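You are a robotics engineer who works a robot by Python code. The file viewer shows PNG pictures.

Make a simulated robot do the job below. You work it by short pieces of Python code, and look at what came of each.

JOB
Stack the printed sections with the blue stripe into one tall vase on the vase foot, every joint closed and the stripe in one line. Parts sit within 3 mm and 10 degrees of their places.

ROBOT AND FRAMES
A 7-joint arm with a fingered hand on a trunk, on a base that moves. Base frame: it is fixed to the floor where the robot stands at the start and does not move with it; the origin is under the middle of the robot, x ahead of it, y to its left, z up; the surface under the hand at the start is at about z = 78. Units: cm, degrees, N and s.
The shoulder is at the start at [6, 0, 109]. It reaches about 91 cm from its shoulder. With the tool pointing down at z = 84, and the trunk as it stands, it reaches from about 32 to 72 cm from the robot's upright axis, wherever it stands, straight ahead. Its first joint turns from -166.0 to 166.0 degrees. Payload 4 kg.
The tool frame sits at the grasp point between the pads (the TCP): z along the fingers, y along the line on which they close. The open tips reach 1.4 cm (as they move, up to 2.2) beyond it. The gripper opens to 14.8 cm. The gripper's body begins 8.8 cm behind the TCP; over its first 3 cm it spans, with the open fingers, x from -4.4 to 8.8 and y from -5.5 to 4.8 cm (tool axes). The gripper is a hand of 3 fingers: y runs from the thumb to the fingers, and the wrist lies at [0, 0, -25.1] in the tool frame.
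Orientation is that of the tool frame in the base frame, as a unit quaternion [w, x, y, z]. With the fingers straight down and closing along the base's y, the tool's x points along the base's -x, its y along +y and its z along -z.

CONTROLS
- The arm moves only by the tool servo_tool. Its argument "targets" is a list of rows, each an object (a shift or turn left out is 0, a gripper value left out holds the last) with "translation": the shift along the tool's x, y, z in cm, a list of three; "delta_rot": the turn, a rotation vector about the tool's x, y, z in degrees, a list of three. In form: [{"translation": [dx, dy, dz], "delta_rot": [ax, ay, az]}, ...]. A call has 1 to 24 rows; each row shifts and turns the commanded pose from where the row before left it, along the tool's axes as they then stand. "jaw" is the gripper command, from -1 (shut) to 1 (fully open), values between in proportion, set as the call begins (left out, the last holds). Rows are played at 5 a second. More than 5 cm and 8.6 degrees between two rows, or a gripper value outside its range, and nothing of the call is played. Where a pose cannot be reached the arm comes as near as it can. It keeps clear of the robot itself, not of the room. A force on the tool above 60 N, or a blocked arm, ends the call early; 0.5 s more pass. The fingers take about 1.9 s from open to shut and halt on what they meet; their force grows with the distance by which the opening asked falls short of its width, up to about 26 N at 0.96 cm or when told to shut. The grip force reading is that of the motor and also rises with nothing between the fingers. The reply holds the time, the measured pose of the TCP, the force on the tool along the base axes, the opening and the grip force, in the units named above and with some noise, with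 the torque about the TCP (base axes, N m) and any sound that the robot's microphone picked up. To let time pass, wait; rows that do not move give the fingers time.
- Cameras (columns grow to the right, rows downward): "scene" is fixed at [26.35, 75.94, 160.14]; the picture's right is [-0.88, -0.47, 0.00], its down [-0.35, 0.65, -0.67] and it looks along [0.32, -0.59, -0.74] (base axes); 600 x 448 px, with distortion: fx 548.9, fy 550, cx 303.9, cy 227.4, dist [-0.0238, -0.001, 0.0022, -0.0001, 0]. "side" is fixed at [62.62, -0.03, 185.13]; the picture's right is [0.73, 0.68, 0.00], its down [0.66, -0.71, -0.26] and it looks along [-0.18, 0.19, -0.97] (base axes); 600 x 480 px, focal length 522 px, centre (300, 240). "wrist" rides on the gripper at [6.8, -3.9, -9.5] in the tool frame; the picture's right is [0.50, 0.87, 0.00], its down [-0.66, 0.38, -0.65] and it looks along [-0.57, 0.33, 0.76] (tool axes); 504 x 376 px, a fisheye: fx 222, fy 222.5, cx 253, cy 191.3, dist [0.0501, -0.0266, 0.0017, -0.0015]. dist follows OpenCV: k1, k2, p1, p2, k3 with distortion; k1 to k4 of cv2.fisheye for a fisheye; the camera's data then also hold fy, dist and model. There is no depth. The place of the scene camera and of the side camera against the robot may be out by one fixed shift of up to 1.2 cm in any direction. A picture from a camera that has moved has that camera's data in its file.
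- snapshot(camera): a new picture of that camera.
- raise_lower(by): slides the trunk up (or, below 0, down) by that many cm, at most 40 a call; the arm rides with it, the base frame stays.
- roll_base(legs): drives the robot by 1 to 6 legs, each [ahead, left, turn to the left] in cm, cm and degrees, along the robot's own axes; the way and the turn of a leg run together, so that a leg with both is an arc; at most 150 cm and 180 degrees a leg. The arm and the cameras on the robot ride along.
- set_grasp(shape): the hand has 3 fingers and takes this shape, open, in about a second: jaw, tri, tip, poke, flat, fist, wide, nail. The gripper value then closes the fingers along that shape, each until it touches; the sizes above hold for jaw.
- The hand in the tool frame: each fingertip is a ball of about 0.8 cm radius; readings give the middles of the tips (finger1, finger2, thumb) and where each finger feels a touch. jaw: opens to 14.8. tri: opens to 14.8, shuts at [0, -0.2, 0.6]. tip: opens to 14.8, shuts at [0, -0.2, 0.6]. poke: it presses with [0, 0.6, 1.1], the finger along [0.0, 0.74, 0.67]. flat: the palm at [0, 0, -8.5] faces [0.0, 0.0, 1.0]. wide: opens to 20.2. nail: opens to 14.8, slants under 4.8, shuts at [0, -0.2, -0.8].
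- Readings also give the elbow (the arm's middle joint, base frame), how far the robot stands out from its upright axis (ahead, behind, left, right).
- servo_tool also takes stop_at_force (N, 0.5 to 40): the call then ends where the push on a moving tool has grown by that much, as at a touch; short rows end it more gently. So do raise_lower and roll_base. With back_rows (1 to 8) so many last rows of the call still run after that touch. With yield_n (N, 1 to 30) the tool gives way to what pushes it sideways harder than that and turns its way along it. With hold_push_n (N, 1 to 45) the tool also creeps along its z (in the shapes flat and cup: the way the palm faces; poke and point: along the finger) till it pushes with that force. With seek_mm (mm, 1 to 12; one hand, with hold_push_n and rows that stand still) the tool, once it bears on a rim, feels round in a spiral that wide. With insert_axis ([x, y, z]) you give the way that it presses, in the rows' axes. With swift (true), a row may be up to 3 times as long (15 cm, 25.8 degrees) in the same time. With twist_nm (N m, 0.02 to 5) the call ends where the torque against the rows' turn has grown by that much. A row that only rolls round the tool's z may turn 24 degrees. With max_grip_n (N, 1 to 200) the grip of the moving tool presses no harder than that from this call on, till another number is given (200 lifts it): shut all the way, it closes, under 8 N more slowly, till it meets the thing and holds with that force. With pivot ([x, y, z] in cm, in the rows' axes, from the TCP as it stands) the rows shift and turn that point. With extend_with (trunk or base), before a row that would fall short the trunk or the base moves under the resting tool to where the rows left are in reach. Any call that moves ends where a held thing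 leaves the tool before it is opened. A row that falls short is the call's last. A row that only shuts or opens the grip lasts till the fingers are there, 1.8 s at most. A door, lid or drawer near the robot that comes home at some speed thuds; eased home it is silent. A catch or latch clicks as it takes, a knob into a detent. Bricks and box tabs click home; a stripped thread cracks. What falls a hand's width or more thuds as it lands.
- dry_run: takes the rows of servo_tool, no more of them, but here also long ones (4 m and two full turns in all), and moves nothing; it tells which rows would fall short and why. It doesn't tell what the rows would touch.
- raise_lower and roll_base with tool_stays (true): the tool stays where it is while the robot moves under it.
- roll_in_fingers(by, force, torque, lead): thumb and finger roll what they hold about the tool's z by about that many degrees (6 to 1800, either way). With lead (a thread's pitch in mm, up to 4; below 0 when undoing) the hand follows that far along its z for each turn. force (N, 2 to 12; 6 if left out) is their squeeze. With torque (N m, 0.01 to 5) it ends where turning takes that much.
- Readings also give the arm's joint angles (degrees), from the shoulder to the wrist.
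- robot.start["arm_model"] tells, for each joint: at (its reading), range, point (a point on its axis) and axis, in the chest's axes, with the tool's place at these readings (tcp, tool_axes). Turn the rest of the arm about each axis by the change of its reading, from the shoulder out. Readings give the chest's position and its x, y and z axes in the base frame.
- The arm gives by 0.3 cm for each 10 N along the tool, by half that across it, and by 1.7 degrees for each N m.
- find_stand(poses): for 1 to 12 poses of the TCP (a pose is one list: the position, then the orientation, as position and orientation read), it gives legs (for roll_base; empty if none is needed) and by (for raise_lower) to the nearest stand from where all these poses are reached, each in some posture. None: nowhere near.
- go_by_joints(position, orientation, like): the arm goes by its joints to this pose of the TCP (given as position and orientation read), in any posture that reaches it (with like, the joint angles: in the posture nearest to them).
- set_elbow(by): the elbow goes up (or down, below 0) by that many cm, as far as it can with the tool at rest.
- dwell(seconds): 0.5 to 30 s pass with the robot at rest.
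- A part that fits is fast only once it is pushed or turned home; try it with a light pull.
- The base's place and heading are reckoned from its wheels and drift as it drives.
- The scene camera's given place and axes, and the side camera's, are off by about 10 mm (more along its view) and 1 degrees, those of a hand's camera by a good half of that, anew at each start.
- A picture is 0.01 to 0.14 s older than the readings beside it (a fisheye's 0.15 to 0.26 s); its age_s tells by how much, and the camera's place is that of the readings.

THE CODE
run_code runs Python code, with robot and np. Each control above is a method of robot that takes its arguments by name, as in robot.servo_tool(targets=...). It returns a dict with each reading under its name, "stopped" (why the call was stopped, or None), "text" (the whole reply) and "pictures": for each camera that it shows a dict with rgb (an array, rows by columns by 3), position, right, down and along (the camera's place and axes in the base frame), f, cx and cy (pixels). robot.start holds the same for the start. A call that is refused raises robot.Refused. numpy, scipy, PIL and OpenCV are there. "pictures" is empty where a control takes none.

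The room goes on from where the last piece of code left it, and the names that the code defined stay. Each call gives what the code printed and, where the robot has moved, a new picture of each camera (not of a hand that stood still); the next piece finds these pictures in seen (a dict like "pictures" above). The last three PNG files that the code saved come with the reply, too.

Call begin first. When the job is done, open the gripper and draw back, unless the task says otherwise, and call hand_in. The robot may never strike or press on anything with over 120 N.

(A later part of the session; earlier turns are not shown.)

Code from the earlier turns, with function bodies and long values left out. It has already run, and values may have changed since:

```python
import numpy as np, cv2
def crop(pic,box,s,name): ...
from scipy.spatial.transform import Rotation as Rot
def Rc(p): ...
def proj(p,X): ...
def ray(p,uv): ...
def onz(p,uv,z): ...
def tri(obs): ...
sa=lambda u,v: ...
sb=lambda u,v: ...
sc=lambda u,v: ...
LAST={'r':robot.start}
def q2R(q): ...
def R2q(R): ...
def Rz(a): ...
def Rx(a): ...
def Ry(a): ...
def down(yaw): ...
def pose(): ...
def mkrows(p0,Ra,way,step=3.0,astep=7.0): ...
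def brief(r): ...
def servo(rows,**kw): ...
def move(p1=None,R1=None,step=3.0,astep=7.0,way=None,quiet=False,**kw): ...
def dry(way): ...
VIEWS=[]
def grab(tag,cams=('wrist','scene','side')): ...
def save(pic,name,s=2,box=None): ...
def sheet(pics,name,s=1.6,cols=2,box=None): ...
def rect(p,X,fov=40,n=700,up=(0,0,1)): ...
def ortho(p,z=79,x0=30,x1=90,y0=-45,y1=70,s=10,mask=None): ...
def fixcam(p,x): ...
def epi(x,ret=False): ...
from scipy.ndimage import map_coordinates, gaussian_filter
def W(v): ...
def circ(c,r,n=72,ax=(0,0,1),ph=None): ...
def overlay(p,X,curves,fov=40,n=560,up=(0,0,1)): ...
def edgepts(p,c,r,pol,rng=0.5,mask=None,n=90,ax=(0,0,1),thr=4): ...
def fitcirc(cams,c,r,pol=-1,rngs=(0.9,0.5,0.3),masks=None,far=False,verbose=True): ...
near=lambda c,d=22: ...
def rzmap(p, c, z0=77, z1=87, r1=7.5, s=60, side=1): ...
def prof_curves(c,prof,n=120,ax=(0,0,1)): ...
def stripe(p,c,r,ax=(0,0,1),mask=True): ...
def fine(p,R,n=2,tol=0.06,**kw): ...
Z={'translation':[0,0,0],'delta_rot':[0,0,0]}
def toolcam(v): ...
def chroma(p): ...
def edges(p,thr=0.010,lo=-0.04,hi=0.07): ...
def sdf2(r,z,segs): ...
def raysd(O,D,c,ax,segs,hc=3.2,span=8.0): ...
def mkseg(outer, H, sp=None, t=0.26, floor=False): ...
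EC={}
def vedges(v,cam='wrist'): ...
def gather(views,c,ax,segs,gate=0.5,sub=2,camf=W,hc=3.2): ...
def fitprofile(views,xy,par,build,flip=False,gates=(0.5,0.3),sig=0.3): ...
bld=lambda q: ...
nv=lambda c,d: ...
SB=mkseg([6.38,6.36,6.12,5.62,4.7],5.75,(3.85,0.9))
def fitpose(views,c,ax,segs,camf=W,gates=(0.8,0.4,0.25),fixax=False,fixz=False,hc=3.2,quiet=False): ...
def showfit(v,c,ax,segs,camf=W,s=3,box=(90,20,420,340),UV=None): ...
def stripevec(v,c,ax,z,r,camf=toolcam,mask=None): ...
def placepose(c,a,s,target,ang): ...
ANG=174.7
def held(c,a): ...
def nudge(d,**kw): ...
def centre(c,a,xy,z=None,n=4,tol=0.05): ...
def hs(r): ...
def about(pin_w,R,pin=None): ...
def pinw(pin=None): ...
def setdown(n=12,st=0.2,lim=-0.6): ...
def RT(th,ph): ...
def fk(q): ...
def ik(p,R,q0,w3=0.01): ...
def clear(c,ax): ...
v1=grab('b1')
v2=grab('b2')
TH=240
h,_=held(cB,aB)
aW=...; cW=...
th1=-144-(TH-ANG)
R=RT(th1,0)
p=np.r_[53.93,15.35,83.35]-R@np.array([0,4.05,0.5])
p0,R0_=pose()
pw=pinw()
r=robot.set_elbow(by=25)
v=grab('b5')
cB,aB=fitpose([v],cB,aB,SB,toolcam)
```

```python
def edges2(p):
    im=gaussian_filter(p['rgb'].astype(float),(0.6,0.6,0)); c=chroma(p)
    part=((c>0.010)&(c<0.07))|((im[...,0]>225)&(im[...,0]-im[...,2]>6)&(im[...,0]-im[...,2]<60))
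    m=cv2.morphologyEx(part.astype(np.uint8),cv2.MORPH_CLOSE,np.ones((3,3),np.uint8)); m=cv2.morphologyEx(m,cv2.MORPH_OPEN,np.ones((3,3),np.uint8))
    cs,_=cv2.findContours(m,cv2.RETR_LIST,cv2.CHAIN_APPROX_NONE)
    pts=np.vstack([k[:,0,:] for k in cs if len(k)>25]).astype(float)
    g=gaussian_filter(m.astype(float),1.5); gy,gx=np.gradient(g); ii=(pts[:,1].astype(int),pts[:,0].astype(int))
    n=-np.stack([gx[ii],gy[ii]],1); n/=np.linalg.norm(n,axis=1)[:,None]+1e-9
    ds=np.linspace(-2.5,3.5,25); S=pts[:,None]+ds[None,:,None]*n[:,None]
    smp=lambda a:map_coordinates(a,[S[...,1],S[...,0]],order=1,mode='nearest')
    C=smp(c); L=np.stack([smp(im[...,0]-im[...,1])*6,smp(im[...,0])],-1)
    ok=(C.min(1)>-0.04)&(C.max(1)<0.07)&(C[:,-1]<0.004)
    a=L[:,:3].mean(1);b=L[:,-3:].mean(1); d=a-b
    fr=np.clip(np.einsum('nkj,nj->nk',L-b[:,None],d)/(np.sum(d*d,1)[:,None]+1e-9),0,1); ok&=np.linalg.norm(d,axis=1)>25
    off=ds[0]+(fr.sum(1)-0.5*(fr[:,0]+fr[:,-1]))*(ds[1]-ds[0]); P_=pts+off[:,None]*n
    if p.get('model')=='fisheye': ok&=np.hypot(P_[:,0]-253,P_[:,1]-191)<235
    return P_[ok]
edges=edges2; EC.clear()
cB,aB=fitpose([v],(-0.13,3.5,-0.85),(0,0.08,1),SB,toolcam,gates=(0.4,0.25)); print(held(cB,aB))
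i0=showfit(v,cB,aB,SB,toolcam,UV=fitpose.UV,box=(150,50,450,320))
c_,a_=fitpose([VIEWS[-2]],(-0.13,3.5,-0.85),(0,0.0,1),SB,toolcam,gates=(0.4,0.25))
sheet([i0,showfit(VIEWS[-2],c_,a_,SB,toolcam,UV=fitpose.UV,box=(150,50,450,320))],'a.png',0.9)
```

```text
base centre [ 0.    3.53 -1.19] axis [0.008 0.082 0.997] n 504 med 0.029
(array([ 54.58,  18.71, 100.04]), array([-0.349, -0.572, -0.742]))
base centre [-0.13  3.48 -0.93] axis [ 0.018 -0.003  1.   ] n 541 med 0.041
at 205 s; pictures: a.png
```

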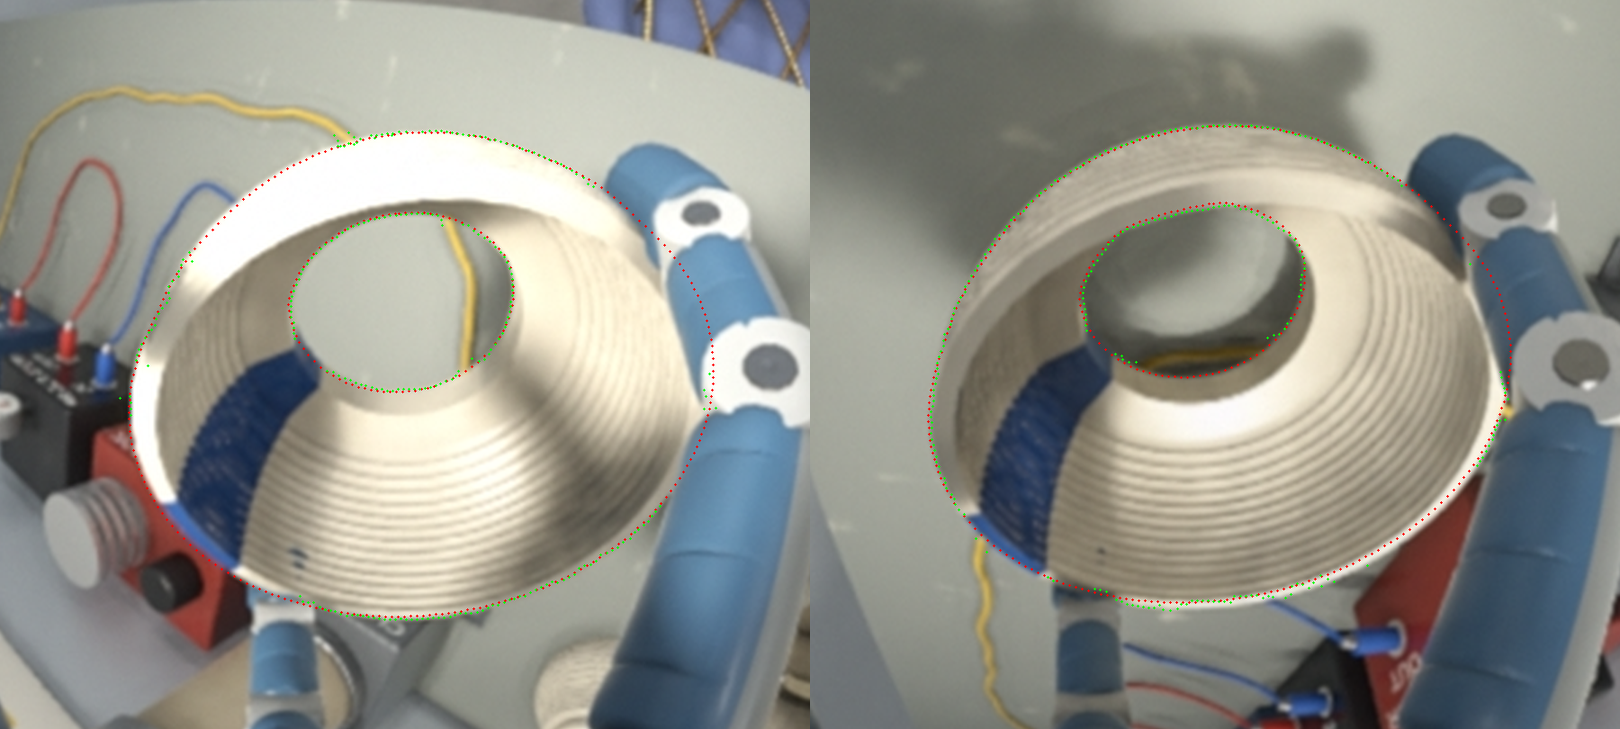

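```python
cB=np.array([-0.05,3.55,-1.08]); ST0=np.array([61.42,35.6])
tgt=ST0+0.92*np.array([0.5,0.866])
p,R=pose(); h=held(cB,aB)[0]
r=move(p+np.r_[tgt-h[:2],0],R,step=1.5)
r=robot.set_elbow(by=25); LAST['r']=r
h=held(cB,aB)[0]; r=nudge(np.r_[tgt-h[:2],95.8-h[2]],stop_at_force=2.5); brief(r)
centre(cB,aB,tgt,None,tol=0.08)
for i in range(14):
    r=nudge((0,0,-0.15),stop_at_force=3); r=robot.dwell(seconds=0.8); LAST['r']=r
    F=np.array(r['mean force']); print(held(cB,aB)[0],F,r['torque'])
    if F[2]>-0.6: break
    if np.hypot(*F[:2])>0.7: nudge(np.r_[F[:2]/np.hypot(*F[:2])*0.1,0])
v=grab('cradle'); hs(v['r'])
sheet([rect(v['scene'],(*(ST0+[1.5,0.5]),90),16),rect(v['side'],(*(ST0+[1.5,0.5]),90),16,up=(1,0,0))],'a.png',1)
```

```text
t 208.3 pos [60.19, 33.65, 101.93] z_tool [-0.374 -0.627 -0.683] yaw -29.7 F [-0.3, 0.0, -2.1] T [-0.01, 0.0, -0.03] gap 13.49 grip 0.2 stop None
t 211.0 pos [60.23, 33.69, 97.49] z_tool [-0.372 -0.628 -0.684] yaw -29.8 F [1.1, 0.2, -1.8] T [-0.01, -0.03, 0.0] gap 13.5 grip 0.1 stop None
held (array([61.88, 36.45, 95.64]), array([-0.349, -0.573, -0.741]))
[61.86 36.39 95.58] [ 0.15  0.14 -1.9 ] [-0.02, 0.05, 0.01]
[61.95 36.44 95.37] [ 0.01 -0.15 -2.21] [-0.03, 0.02, 0.02]
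[61.93 36.35 95.26] [-0.01 -0.2  -2.26] [-0.03, -0.02, 0.01]
[62.   36.28 95.04] [ 0.07  0.13 -2.15] [-0.04, 0.03, -0.04]
[61.96 36.49 95.04] [-0.01  0.14 -2.22] [-0.02, -0.04, 0.0]
[61.96 36.52 94.84] [-0.25 -0.02 -2.02] [-0.02, 0.04, 0.0]
[62.   36.36 94.74] [-0.38  0.23 -1.39] [-0.02, 0.03, 0.05]
[62.02 36.49 94.66] [-0.61 -0.26 -0.31] [-0.03, -0.04, 0.04]
gap 13.49 grip 0.1 tips [[6.85, 3.92, 0.5], [-6.8, 3.95, 0.42], [0.06, -7.36, 0.59]] touch [[6.31, 3.93, 0.13], [-6.33, 3.8, 0.11], None] F [-0.81, -0.26, 0.52] T [0.07, -0.02, 0.02] z 96.5 None
at 223 s; pictures: scene, wrist, side, a.png
```

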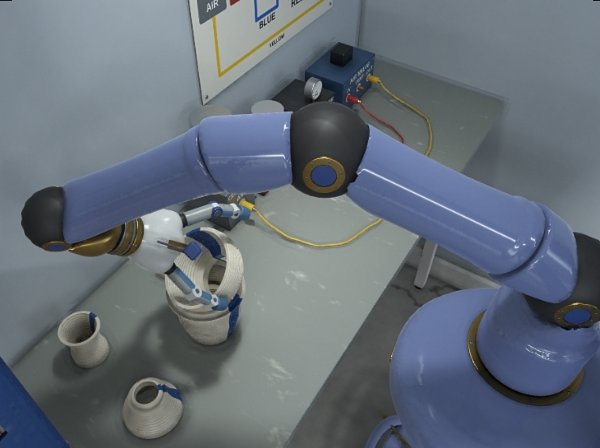

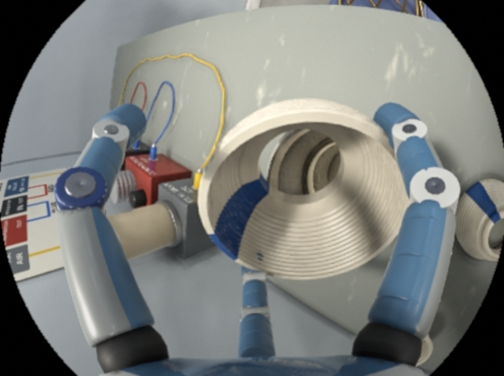

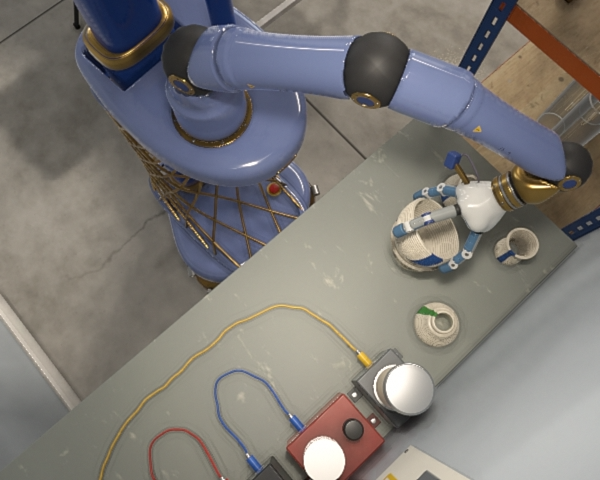

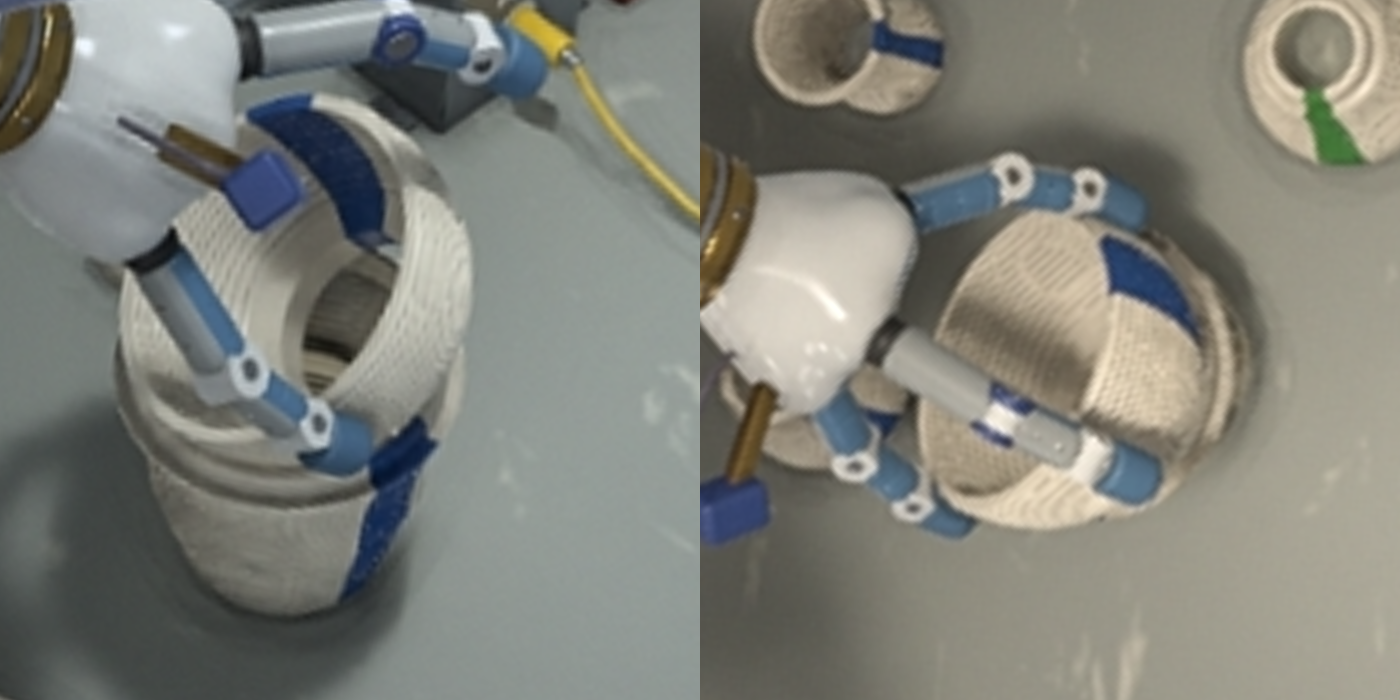

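```python
for j in (0.335,0.37,0.405,0.44,0.475,0.51,0.56):
    r=servo([Z]*3,jaw=j); hs(r)
    F=np.array(r['mean force']); p,R=pose(); fy=(R.T@F)[1]
    if fy<-1.2 and r.get('touch'): nudge(R@[0,-0.12,0])
v=grab('rel'); c_,a_=fitpose([v],cB,aB,SB,toolcam,gates=(0.6,0.4,0.25)); print(held(c_,a_))
```

```text
gap 13.55 grip 0.0 tips [[6.85, 3.92, 0.5], [-6.8, 3.95, 0.42], [0.04, -7.53, 0.57]] touch [[6.34, 3.86, 0.09], [-6.26, 3.9, 0.11], None] F [-0.82, -0.08, 0.69] T [0.0, 0.02, 0.07] z 96.51 None
gap 13.82 grip 0.1 tips [[6.85, 3.92, 0.5], [-6.78, 3.92, 0.57], [0.0, -7.68, 0.62]] touch [[6.47, 3.97, 0.03], [-6.3, 3.87, 0.08], None] F [-0.31, -0.2, 1.87] T [0.03, -0.09, -0.01] z 96.55 None
gap 14.21 grip 0.2 tips [[6.85, 4.01, 0.61], [-6.78, 3.96, 0.65], [0.02, -7.9, 0.65]] touch [[6.37, 4.05, 0.06], [-6.36, 3.9, 0.19], None] F [0.31, 1.93, 2.62] T [0.08, -0.14, 0.06] z 96.6 None
gap 14.47 grip 0.1 tips [[6.75, 3.9, 0.64], [-6.78, 3.96, 0.65], [0.03, -8.1, 0.56]] touch [[6.39, 4.0, -0.06], [-6.32, 4.03, 0.17], None] F [0.4, 2.06, 3.94] T [0.13, -0.14, -0.01] z 96.65 None
gap 14.73 grip 0.1 tips [[6.85, 4.19, 0.72], [-6.87, 4.09, 0.66], [-0.05, -8.26, 0.61]] touch [[6.33, 4.06, -0.12], [-6.36, 3.96, 0.06], None] F [0.18, 1.87, 2.68] T [0.05, -0.06, 0.03] z 96.62 None
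gap 14.6 grip 0.2 tips [[7.2, 4.19, 0.36], [-7.34, 4.19, 0.53], [-0.05, -8.38, 0.36]] touch None F [-0.12, 0.38, 1.63] T [0.03, 0.0, -0.01] z 96.7 None
gap 15.58 grip 0.0 tips [[7.5, 4.25, 0.35], [-7.5, 4.26, 0.32], [-0.05, -8.72, 0.3]] touch None F [-0.32, -0.01, 0.1] T [-0.02, 0.0, 0.01] z 96.7 None
base centre [-0.08  3.58 -0.76] axis [-0.     0.164  0.986] n 449 med 0.023
(array([61.93, 36.05, 94.62]), array([-0.31 , -0.52 , -0.796]))
at 236 s; pictures: scene, wrist, side
```

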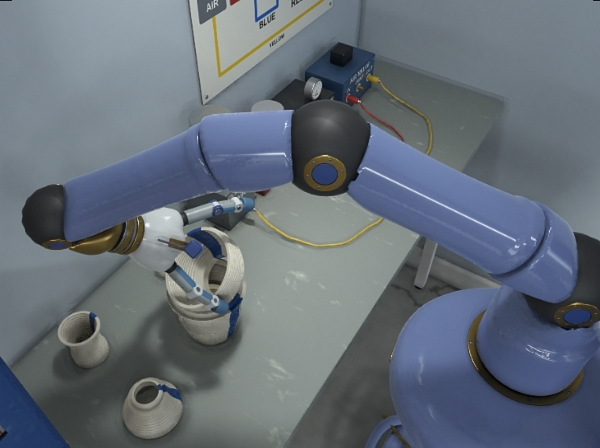

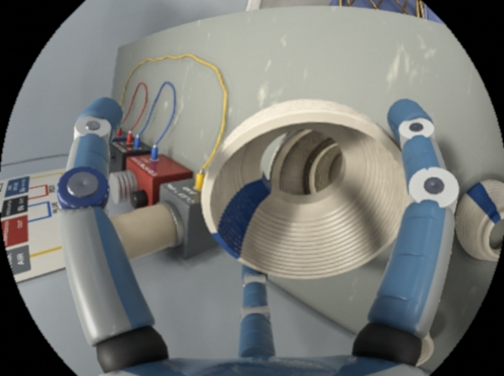

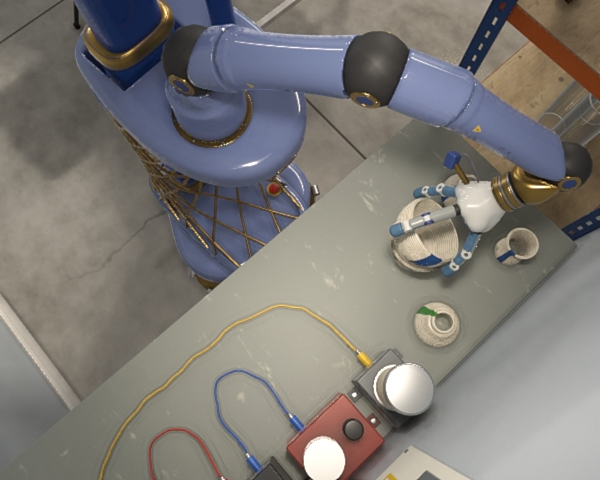

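```python
def fjoint(v,uv,off=0.9):
    p=toolcam(v); d=ray(p,uv); n=np.array([0.5,-0.866,0]); t=(off-p['position']@n)/(d@n); X=p['position']+d*t[:,None]-off*n
    return X
vc=[x for x in VIEWS if x['tag']=='cradle'][-1]
for vv,uv in ((vc,[(388,345),(435,187),(408,128)]),(v,[(388,345),(433,186),(416,127)])):
    for off in (0.8,1.0):
        X=fjoint(vv,uv,off); print(off,np.round(X,2).tolist(),np.round(np.hypot(X[:,0],X[:,1]),2),vv['r']['fingertips'][0])
save(vc['wrist'],'a.png',4,(300,80,504,376))
```

```text
0.8 [[3.21, 1.85, -8.61], [5.86, 3.38, -4.91], [6.67, 3.85, -1.64]] [3.71 6.76 7.71] [6.85, 3.92, 0.5]
1.0 [[3.21, 1.85, -8.63], [5.76, 3.33, -5.06], [6.55, 3.78, -1.9]] [3.7  6.65 7.56] [6.85, 3.92, 0.5]
0.8 [[3.29, 1.9, -8.7], [5.9, 3.41, -4.95], [7.02, 4.05, -1.91]] [3.8  6.81 8.1 ] [7.5, 4.25, 0.35]
1.0 [[3.29, 1.9, -8.72], [5.81, 3.35, -5.09], [6.89, 3.98, -2.16]] [3.8  6.7  7.95] [7.5, 4.25, 0.35]
at 236 s; pictures: a.png
```

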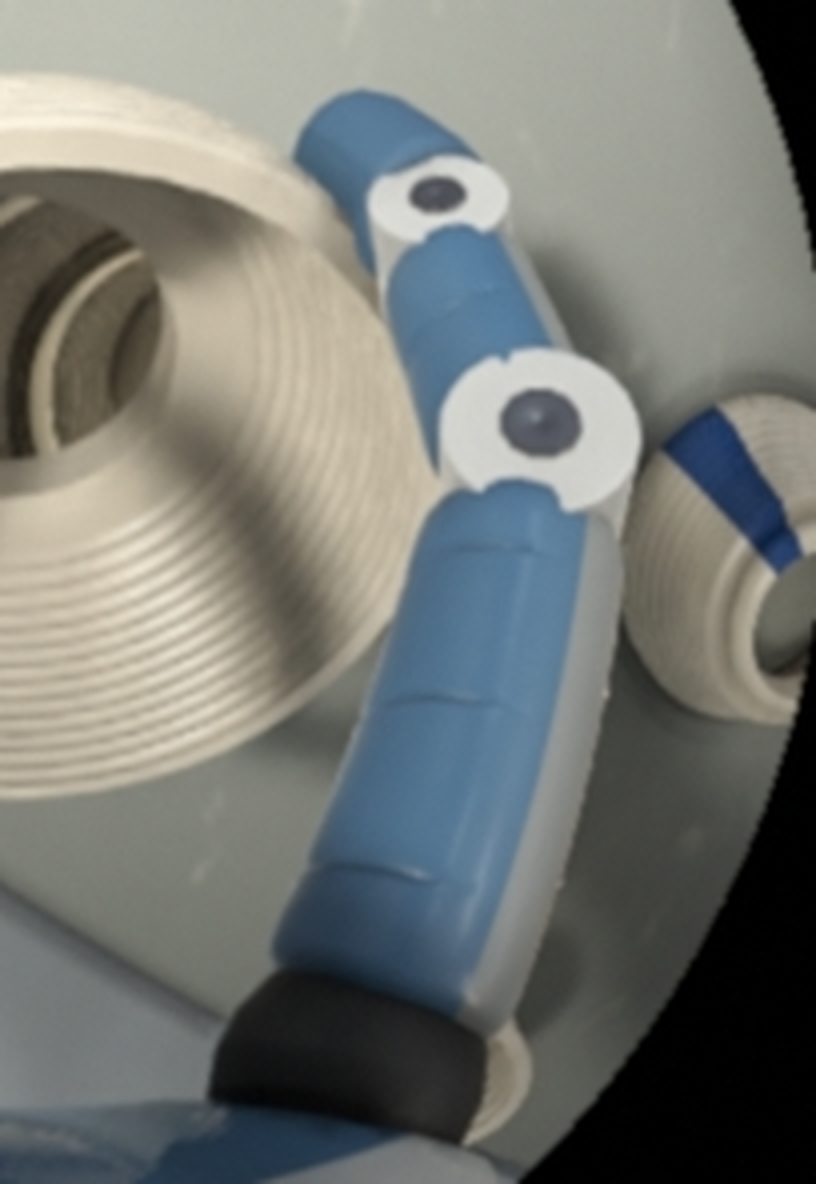

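```python
cW,aW=held(c_,a_)
r=servo([Z]*2,jaw=0.8); p,R=pose()
r=move(p-R[:,2]*5,R,step=1.2,stop_at_force=3)
pc=cW+aW*1.5; print(pc)
PG=np.array([0,4.05,0.1])
way=[about(pc,RT(240,f),PG+[0,0,6]) for f in np.linspace(-40,47,14)]
print(dry(way)[:300])
r=move(way=way,astep=7)
v=grab('pre'); print(v['r']['joint angles'],v['r']['elbow'])
cW2,aW2=fitpose([v],cW,aW,SB,gates=(0.6,0.4,0.25))
sheet([showfit(v,cW2,aW2,SB,UV=fitpose.UV),rect(v['scene'],(*(ST0+[0,-2]),92),22,960)],'a.png',0.85)
```

```text
t 239.6 pos [62.13, 36.65, 100.09] z_tool [-0.371 -0.626 -0.686] yaw -29.8 F [-0.7, -0.4, 1.0] T [-0.01, -0.02, -0.01] gap 17.98 grip 0.2 stop None
[61.465 35.27  93.426]
every row is in reach
fingertips at the last pose, as now bent (base frame): [[52.0, 35.9, 98.6], [66.7, 27.3, 98.6], [54.4, 22.8, 87.7]]
t 242.8 pos [58.01, 29.17, 94.69] z_tool [ 0.367  0.63  -0.684] yaw -29.2 F [0.8, -0.7, -0.1] T [0.0, -0.02, 0.03] gap 17.99 grip 0.0 stop None
[60.6, 34.9, 48.8, 124.8, 46.3, 29.0, -121.0] [26.93, 8.52, 135.3]
base centre [62.07 36.31 94.67] axis [-0.289 -0.534 -0.795] n 289 med 0.022
at 243 s; pictures: scene, wrist, side, a.png
```

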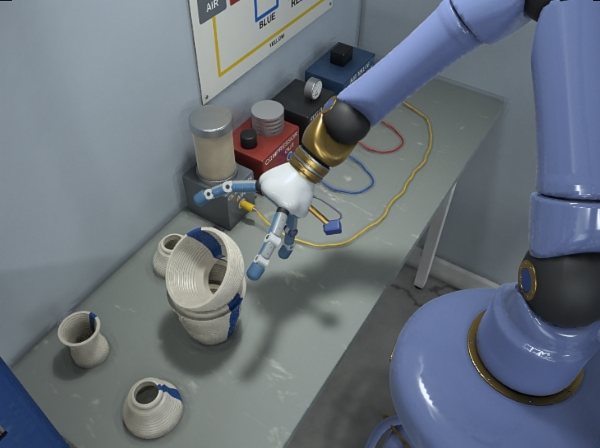

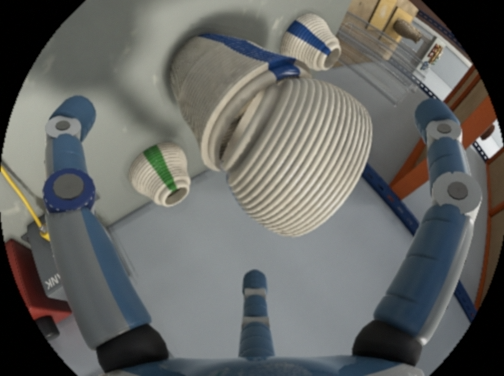

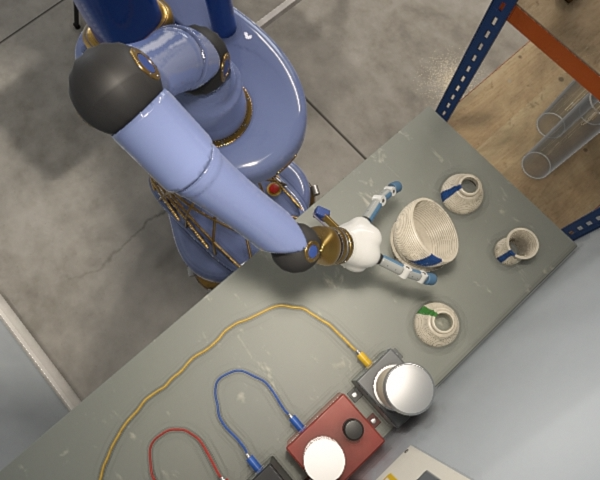

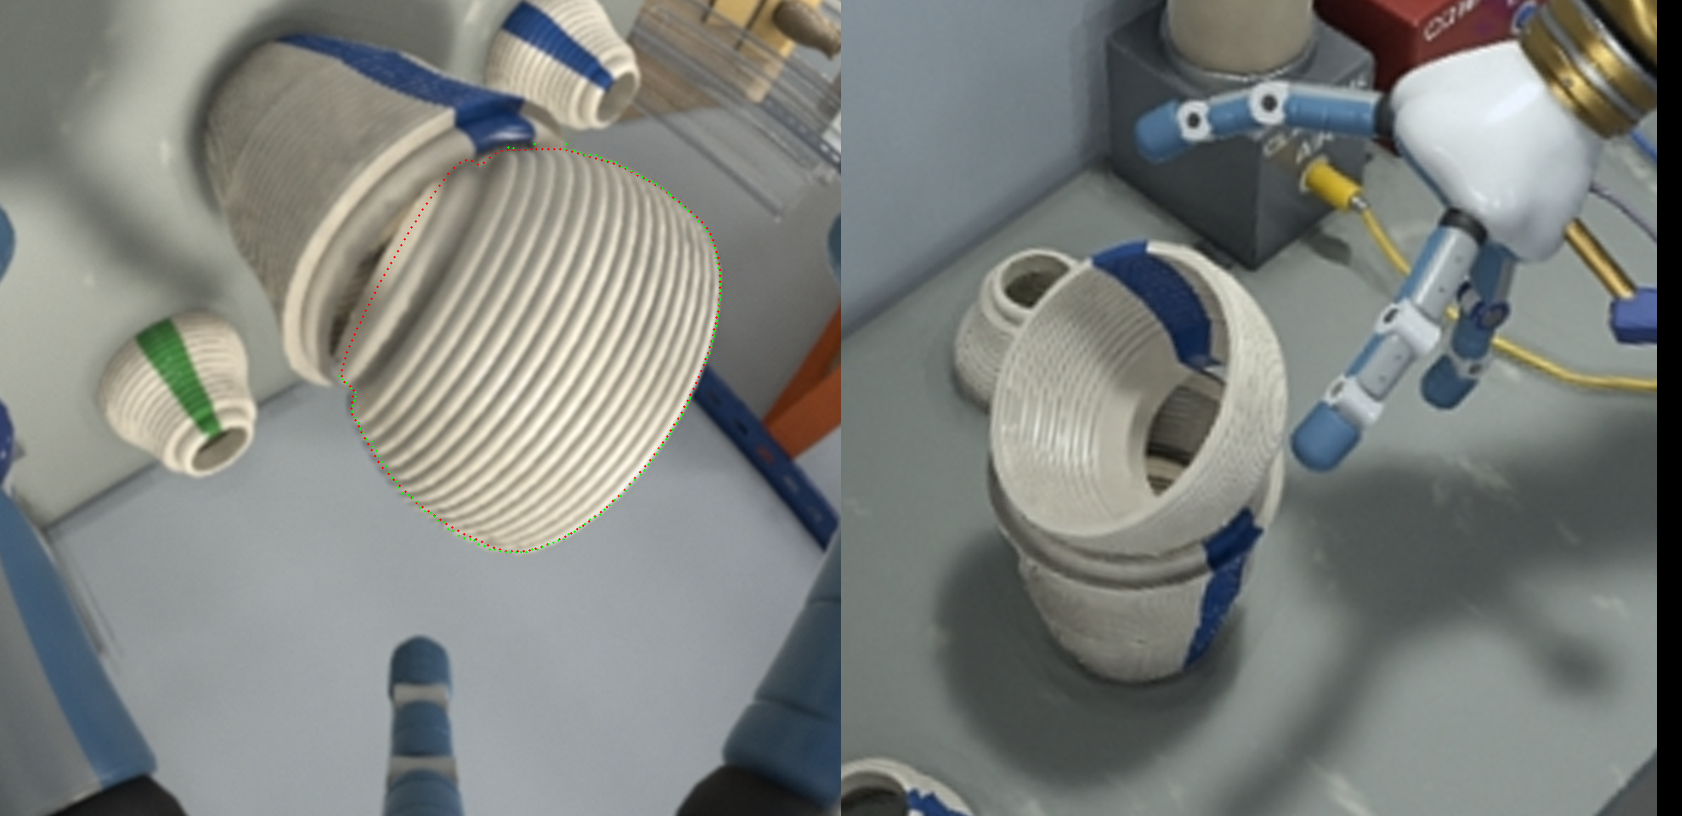

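```python
vr=[x for x in VIEWS if x['tag']=='rel'][-1]
sv=stripevec(vr,c_,a_,0.05,6.1); sW=q2R(vr['r']['orientation'])@sv[0]; print(sv,sW)
r=robot.set_elbow(by=20); LAST['r']=r; print(r['joint angles'])
pc=(cW2+cW)/2+aW2*1.5
R=RT(240.5,47); p,_=about(pc,R,PG)
r=move(p,R,step=0.8,stop_at_force=2.5)
v=grab('pre2'); pp,RR=pose()
cB,aB=fitpose([v],RR.T@(cW2-pp),RR.T@aW2,SB,toolcam,gates=(0.6,0.4,0.25)); print('pinch centre in tool',cB+aB*1.5,held(cB,aB))
sheet([showfit(v,cB,aB,SB,toolcam,UV=fitpose.UV),rect(v['scene'],(*(ST0+[0,-2]),92),22,960)],'a.png',0.85)
```

```text
(array([-0.8926214 , -0.44473943,  0.07371478]), np.float64(27.0)) [ 0.59248091 -0.76035659  0.26612821]
[35.5, 26.4, 18.3, 124.8, 66.4, 42.2, -136.3]
t 247.3 pos [60.09, 32.78, 90.6] z_tool [ 0.365  0.632 -0.684] yaw -29.5 F [0.1, -0.7, -0.1] T [-0.01, 0.04, 0.0] gap 17.99 grip 0.1 stop None
base centre [0.15 5.62 0.08] axis [-0.025 -0.993  0.118] n 325 med 0.028
pinch centre in tool [0.11040934 4.13226743 0.25437867] (array([61.89, 36.26, 94.6 ]), array([-0.27 , -0.528, -0.805]))
at 248 s; pictures: scene, wrist, side, a.png
```

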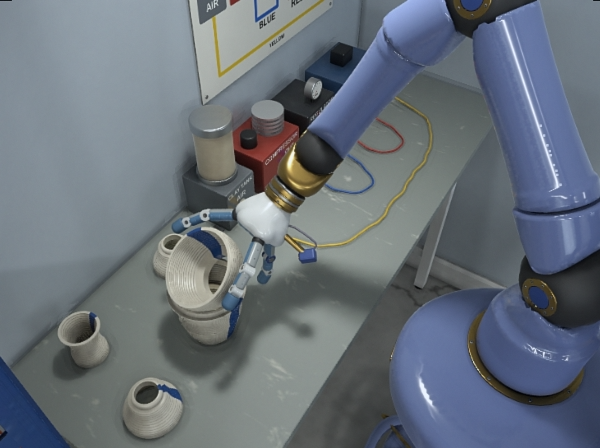

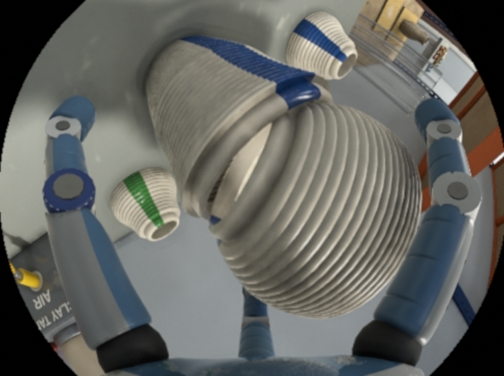

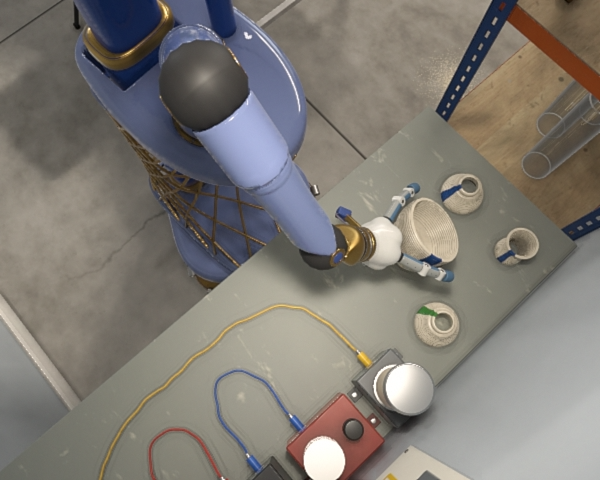

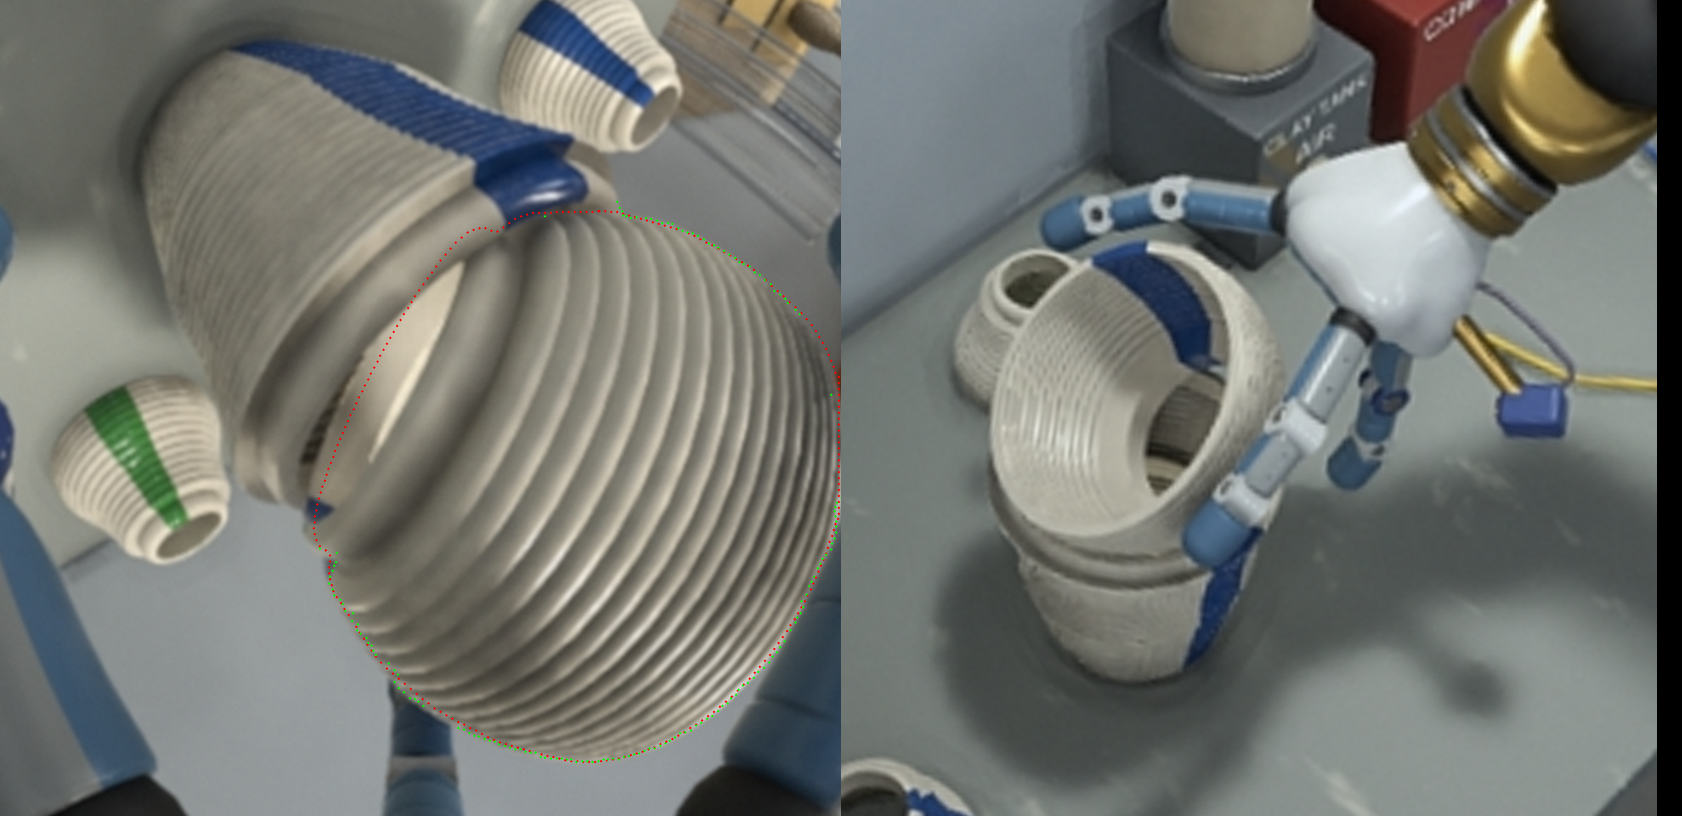

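```python
p,R=pose(); nudge(R@[0.1,0.05,0.2])
for j in (0.62,0.55,0.5,0.465,0.43,0.395,0.36,0.325,0.29):
    r=servo([Z]*3,jaw=j); 
    F=R.T@np.array(r['mean force']); hs(r); print('   F tool',np.round(F,1))
    if r.get('touch') and F[1]>2.5: nudge(R@[0,0.12,0])
v=grab('grip2'); cB,aB=fitpose([v],cB,aB,SB,toolcam,gates=(0.6,0.4,0.25)); print('pinch centre in tool',cB+aB*1.5,held(cB,aB))
```

```text
gap 16.28 grip 0.1 tips [[7.83, 4.49, 0.1], [-7.82, 4.55, 0.07], [-0.05, -8.93, 0.19]] touch None F [-0.03, 0.0, 0.07] T [0.01, 0.02, 0.01] z 90.44 None
   F tool [ 0.   0.  -0.1]
gap 15.5 grip 0.0 tips [[7.49, 4.3, 0.26], [-7.64, 4.22, 0.48], [-0.01, -8.61, 0.23]] touch [[6.22, 4.17, -1.85], None, None] F [-0.43, 0.17, 0.08] T [-0.02, -0.05, 0.02] z 90.44 None
   F tool [ 0.5  0.  -0.1]
gap 15.18 grip 0.0 tips [[7.34, 4.37, 0.42], [-7.29, 4.29, 0.33], [-0.03, -8.38, 0.53]] touch [[6.15, 4.12, -1.78], [-5.93, 3.94, -2.42], None] F [-0.49, 0.12, 1.16] T [0.04, -0.05, 0.03] z 90.46 None
   F tool [ 0.5  0.8 -0.9]
gap 14.86 grip 0.1 tips [[7.34, 4.37, 0.42], [-7.3, 4.25, 0.48], [0.06, -8.28, 0.65]] touch [[6.23, 4.19, -1.77], [-5.7, 3.93, -2.64], None] F [-0.74, -0.06, 2.15] T [0.04, 0.01, 0.01] z 90.46 None
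   F tool [ 0.6  1.3 -1.8]
gap 14.61 grip 0.1 tips [[7.12, 4.08, 0.46], [-7.14, 4.1, 0.42], [-0.02, -8.02, 0.56]] touch [[6.19, 4.04, -1.78], [-6.43, 4.12, -0.72], None] F [-0.51, 0.16, 2.56] T [0.01, 0.0, 0.02] z 90.44 None
   F tool [ 0.5  1.8 -1.8]
gap 14.19 grip 0.1 tips [[7.0, 3.98, 0.5], [-7.14, 4.08, 0.46], [0.06, -7.95, 0.6]] touch [[6.14, 4.08, -1.78], [-6.42, 4.15, -0.72], None] F [-0.08, -0.13, 1.27] T [-0.02, 0.0, 0.02] z 90.4 None
   F tool [-0.   0.8 -1. ]
gap 13.81 grip 0.1 tips [[7.03, 3.98, 0.41], [-6.85, 3.81, 0.54], [0.0, -7.72, 0.61]] touch [[6.13, 3.99, -1.8], [-6.28, 4.07, -0.77], None] F [0.34, 0.13, 0.73] T [-0.02, 0.03, -0.02] z 90.4 None
   F tool [-0.2  0.7 -0.3]
gap 13.41 grip 0.0 tips [[7.08, 3.78, 0.52], [-6.92, 3.62, 0.54], [-0.08, -7.41, 0.62]] touch [[6.24, 3.87, -1.82], [-6.32, 3.85, -0.78], None] F [0.4, 0.77, 0.39] T [-0.01, 0.01, -0.01] z 90.49 None
   F tool [0.  0.9 0.4]
gap 13.27 grip 0.0 tips [[6.87, 3.72, 0.42], [-6.84, 3.66, 0.45], [0.02, -7.36, 0.62]] touch [[6.33, 3.83, 0.38], [-6.25, 3.88, -0.8], None] F [0.13, 0.34, 0.38] T [-0.01, 0.03, 0.0] z 90.29 None
   F tool [0.1 0.5 0. ]
base centre [ 0.16  5.73 -0.54] axis [-0.054 -0.971  0.232] n 242 med 0.028
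pinch centre in tool [ 0.07640499  4.27021908 -0.18804981] (array([61.89, 36.17, 94.86]), array([-0.196, -0.458, -0.867]))
at 261 s; pictures: scene, wrist, side
```

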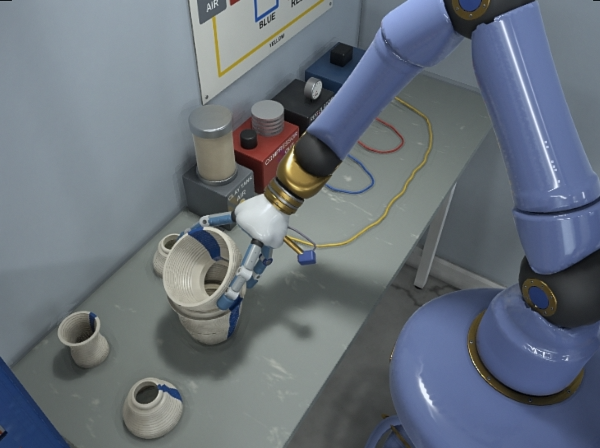

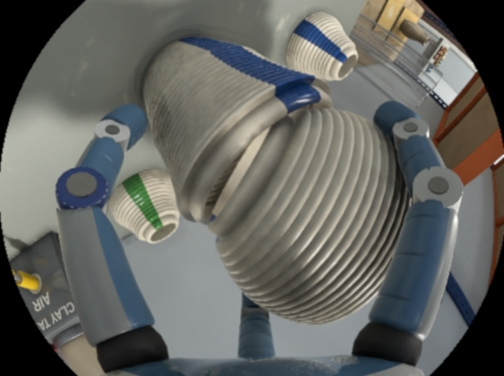

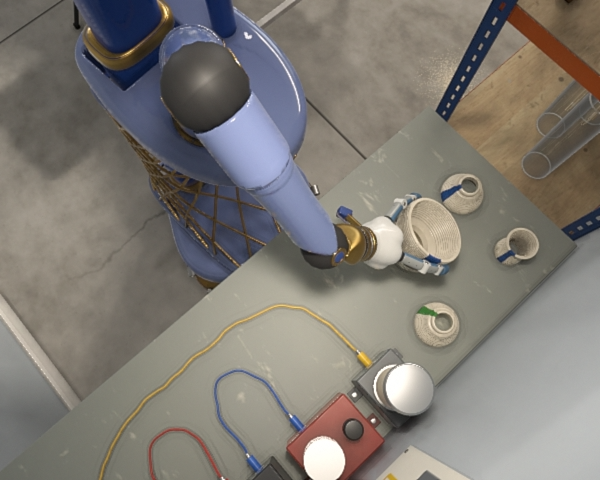

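```python
uH=np.array([-0.5,-0.866,0])
r=nudge(np.array([0,0,1.0])+0.15*uH,step=0.2); v=grab('l1'); hs(v['r']); cB,aB=fitpose([v],cB,aB,SB,toolcam,gates=(0.5,0.25)); print(cB+aB*1.9,held(cB,aB))
if v['r']['mean force'][2]<-1.4:
    r=nudge(np.array([0,0,3.5])+1.2*uH,step=0.4); v=grab('l2'); hs(v['r']); cB,aB=fitpose([v],cB,aB,SB,toolcam,gates=(0.5,0.25)); print(cB+aB*1.9,held(cB,aB))
sheet([showfit(v,cB,aB,SB,toolcam,UV=fitpose.UV),rect(v['scene'],(*(ST0+[0,-2]),92),22,960)],'a.png',0.85)
```

```text
gap 13.33 grip 0.0 tips [[6.84, 3.71, 0.55], [-6.6, 3.69, 0.51], [0.01, -7.32, 0.57]] touch [[6.27, 3.83, 0.38], [-6.27, 3.79, -0.75], None] F [0.18, 0.08, -2.17] T [-0.1, 0.05, -0.01] z 91.47 None
base centre [-0.07  5.64 -0.15] axis [-0.048 -0.976  0.213] n 226 med 0.031
[-0.16394835  3.78900932  0.25848826] (array([61.93, 36.11, 95.7 ]), array([-0.215, -0.463, -0.86 ]))
gap 13.29 grip 0.0 tips [[6.68, 3.73, 0.53], [-6.6, 3.69, 0.51], [0.01, -7.32, 0.57]] touch [[6.29, 3.77, 0.47], [-6.31, 3.79, -0.58], None] F [-0.18, 0.19, -2.01] T [-0.04, 0.01, -0.01] z 94.99 None
base centre [-0.12  5.55 -0.22] axis [ 0.062 -0.983  0.176] n 317 med 0.034
[-3.48511116e-03  3.68278579e+00  1.17660475e-01] (array([61.31, 35.01, 99.2 ]), array([-0.325, -0.438, -0.838]))
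at 267 s; pictures: scene, wrist, side, a.png
```

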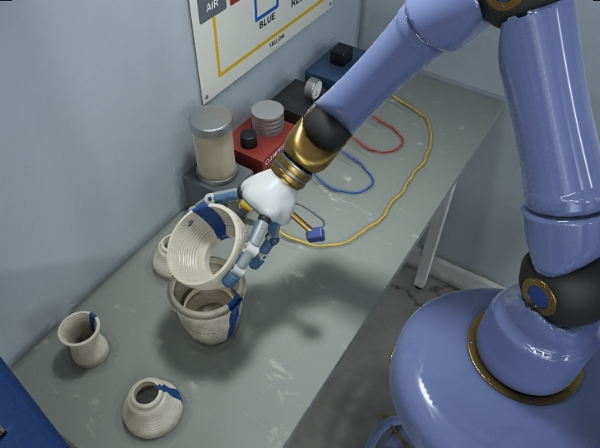

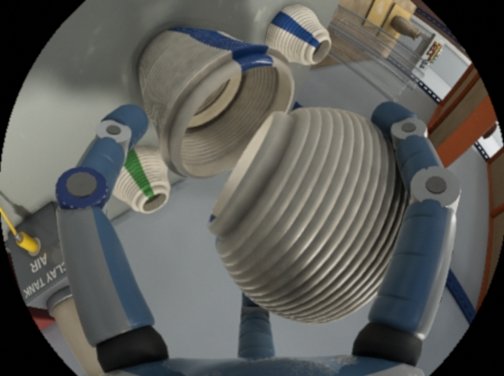

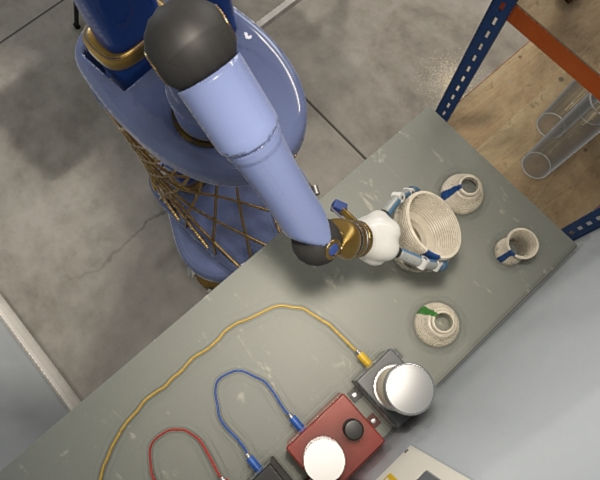

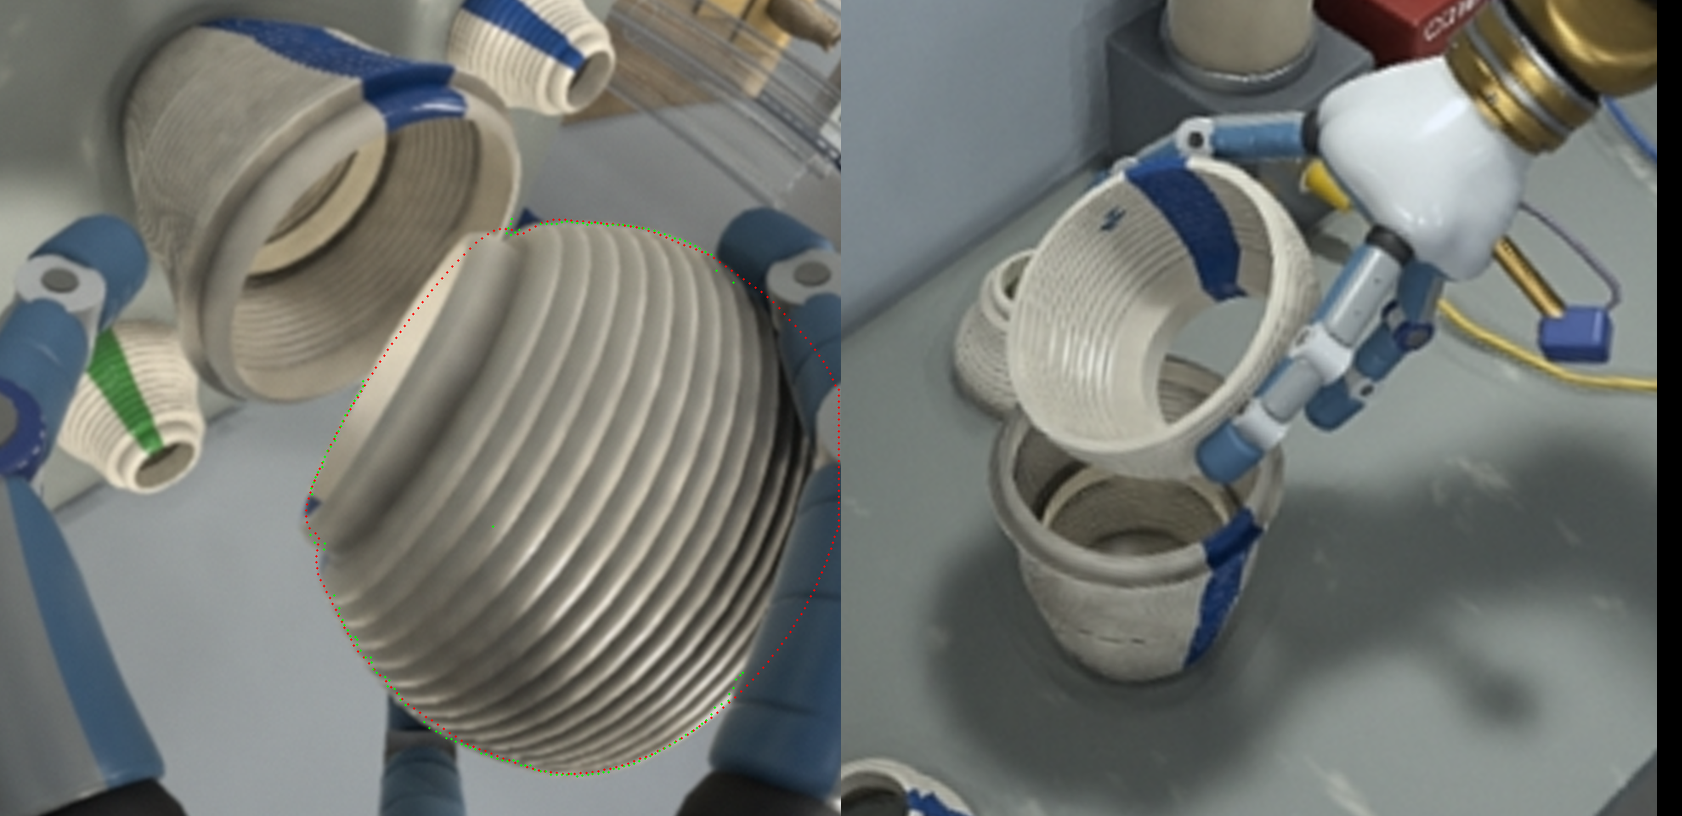

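```python
p,R=pose()
r=move(p+np.array([0,0,1.5])+2*uH,R,step=1,quiet=True)
r=move((52,16,95),R,step=1.5)
r=move((52,16,92),RT(240,72),step=1.5,astep=4)
print(r['joint angles'],r['elbow'])
axh=-uH
Rs=RT(240,77)
path=[(np.array([52,16,92+4*(a/180)**2]),Rot.from_rotvec(axh*np.radians(a)).as_matrix()@RT(240,72+6*min(1,a/30))) for a in np.arange(7.5,181,7.5)]
print(dry(path))
q=np.array(r['joint angles'])
for pp,RR in path[::4]+[path[-1]]:
    q,e=ik(pp,RR,q); pts=fk(q)[2]; print(np.round(q),round(e,2),np.round(pts[3]),np.round(pts[5]))
v=grab('l3'); hs(v['r'])
```

```text
t 270.2 pos [51.89, 16.19, 95.04] z_tool [ 0.359  0.639 -0.68 ] yaw -29.3 F [-1.0, -0.2, -2.2] T [-0.02, 0.02, -0.03] gap 13.29 grip 0.0 stop None
t 272.2 pos [52.31, 15.86, 92.15] z_tool [ 0.48   0.821 -0.309] yaw -29.6 F [0.1, 0.0, -1.7] T [-0.05, 0.01, 0.03] gap 13.29 grip 0.0 stop None
[60.1, 47.5, 13.1, 115.8, 60.6, 70.8, -159.3] [28.12, 2.44, 129.22]
every row is in reach
fingertips at the last pose, as now bent (base frame): [[58.4, 13.7, 92.1], [46.9, 20.4, 92.2], [51.6, 15.1, 103.1]]
[  49.   48.    0.  114.   65.   81. -155.] 0.0 [ 32.   5. 129.] [41. -5. 99.]
[  48.   54.   -0.  107.   62.   89. -125.] 0.0 [ 33.   4. 126.] [42. -7. 96.]
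[ 48.  58.  -0. 102.  61.  95. -95.] 0.0 [ 34.   3. 124.] [44. -8. 95.]
[ 47.  61.  -0. 100.  62. 101. -66.] 0.0 [ 35.   2. 122.] [44. -8. 92.]
[ 48.  63.  -0. 101.  65. 104. -39.] 0.0 [ 35.   2. 121.] [43. -7. 91.]
[ 49.  63.  -0. 105.  69. 106. -11.] 0.0 [ 35.   2. 121.] [41. -6. 90.]
[ 50.  61.  -0. 109.  72. 105.   9.] 0.0 [ 34.   2. 122.] [40. -5. 91.]
gap 13.29 grip 0.1 tips [[6.63, 3.93, 0.37], [-6.68, 3.8, 0.57], [0.01, -7.32, 0.57]] touch [[6.31, 3.89, 0.42], [-6.27, 3.95, -0.61], None] F [0.14, -0.11, -2.18] T [-0.03, -0.02, -0.03] z 92.14 None
at 273 s; pictures: scene, wrist, side
```

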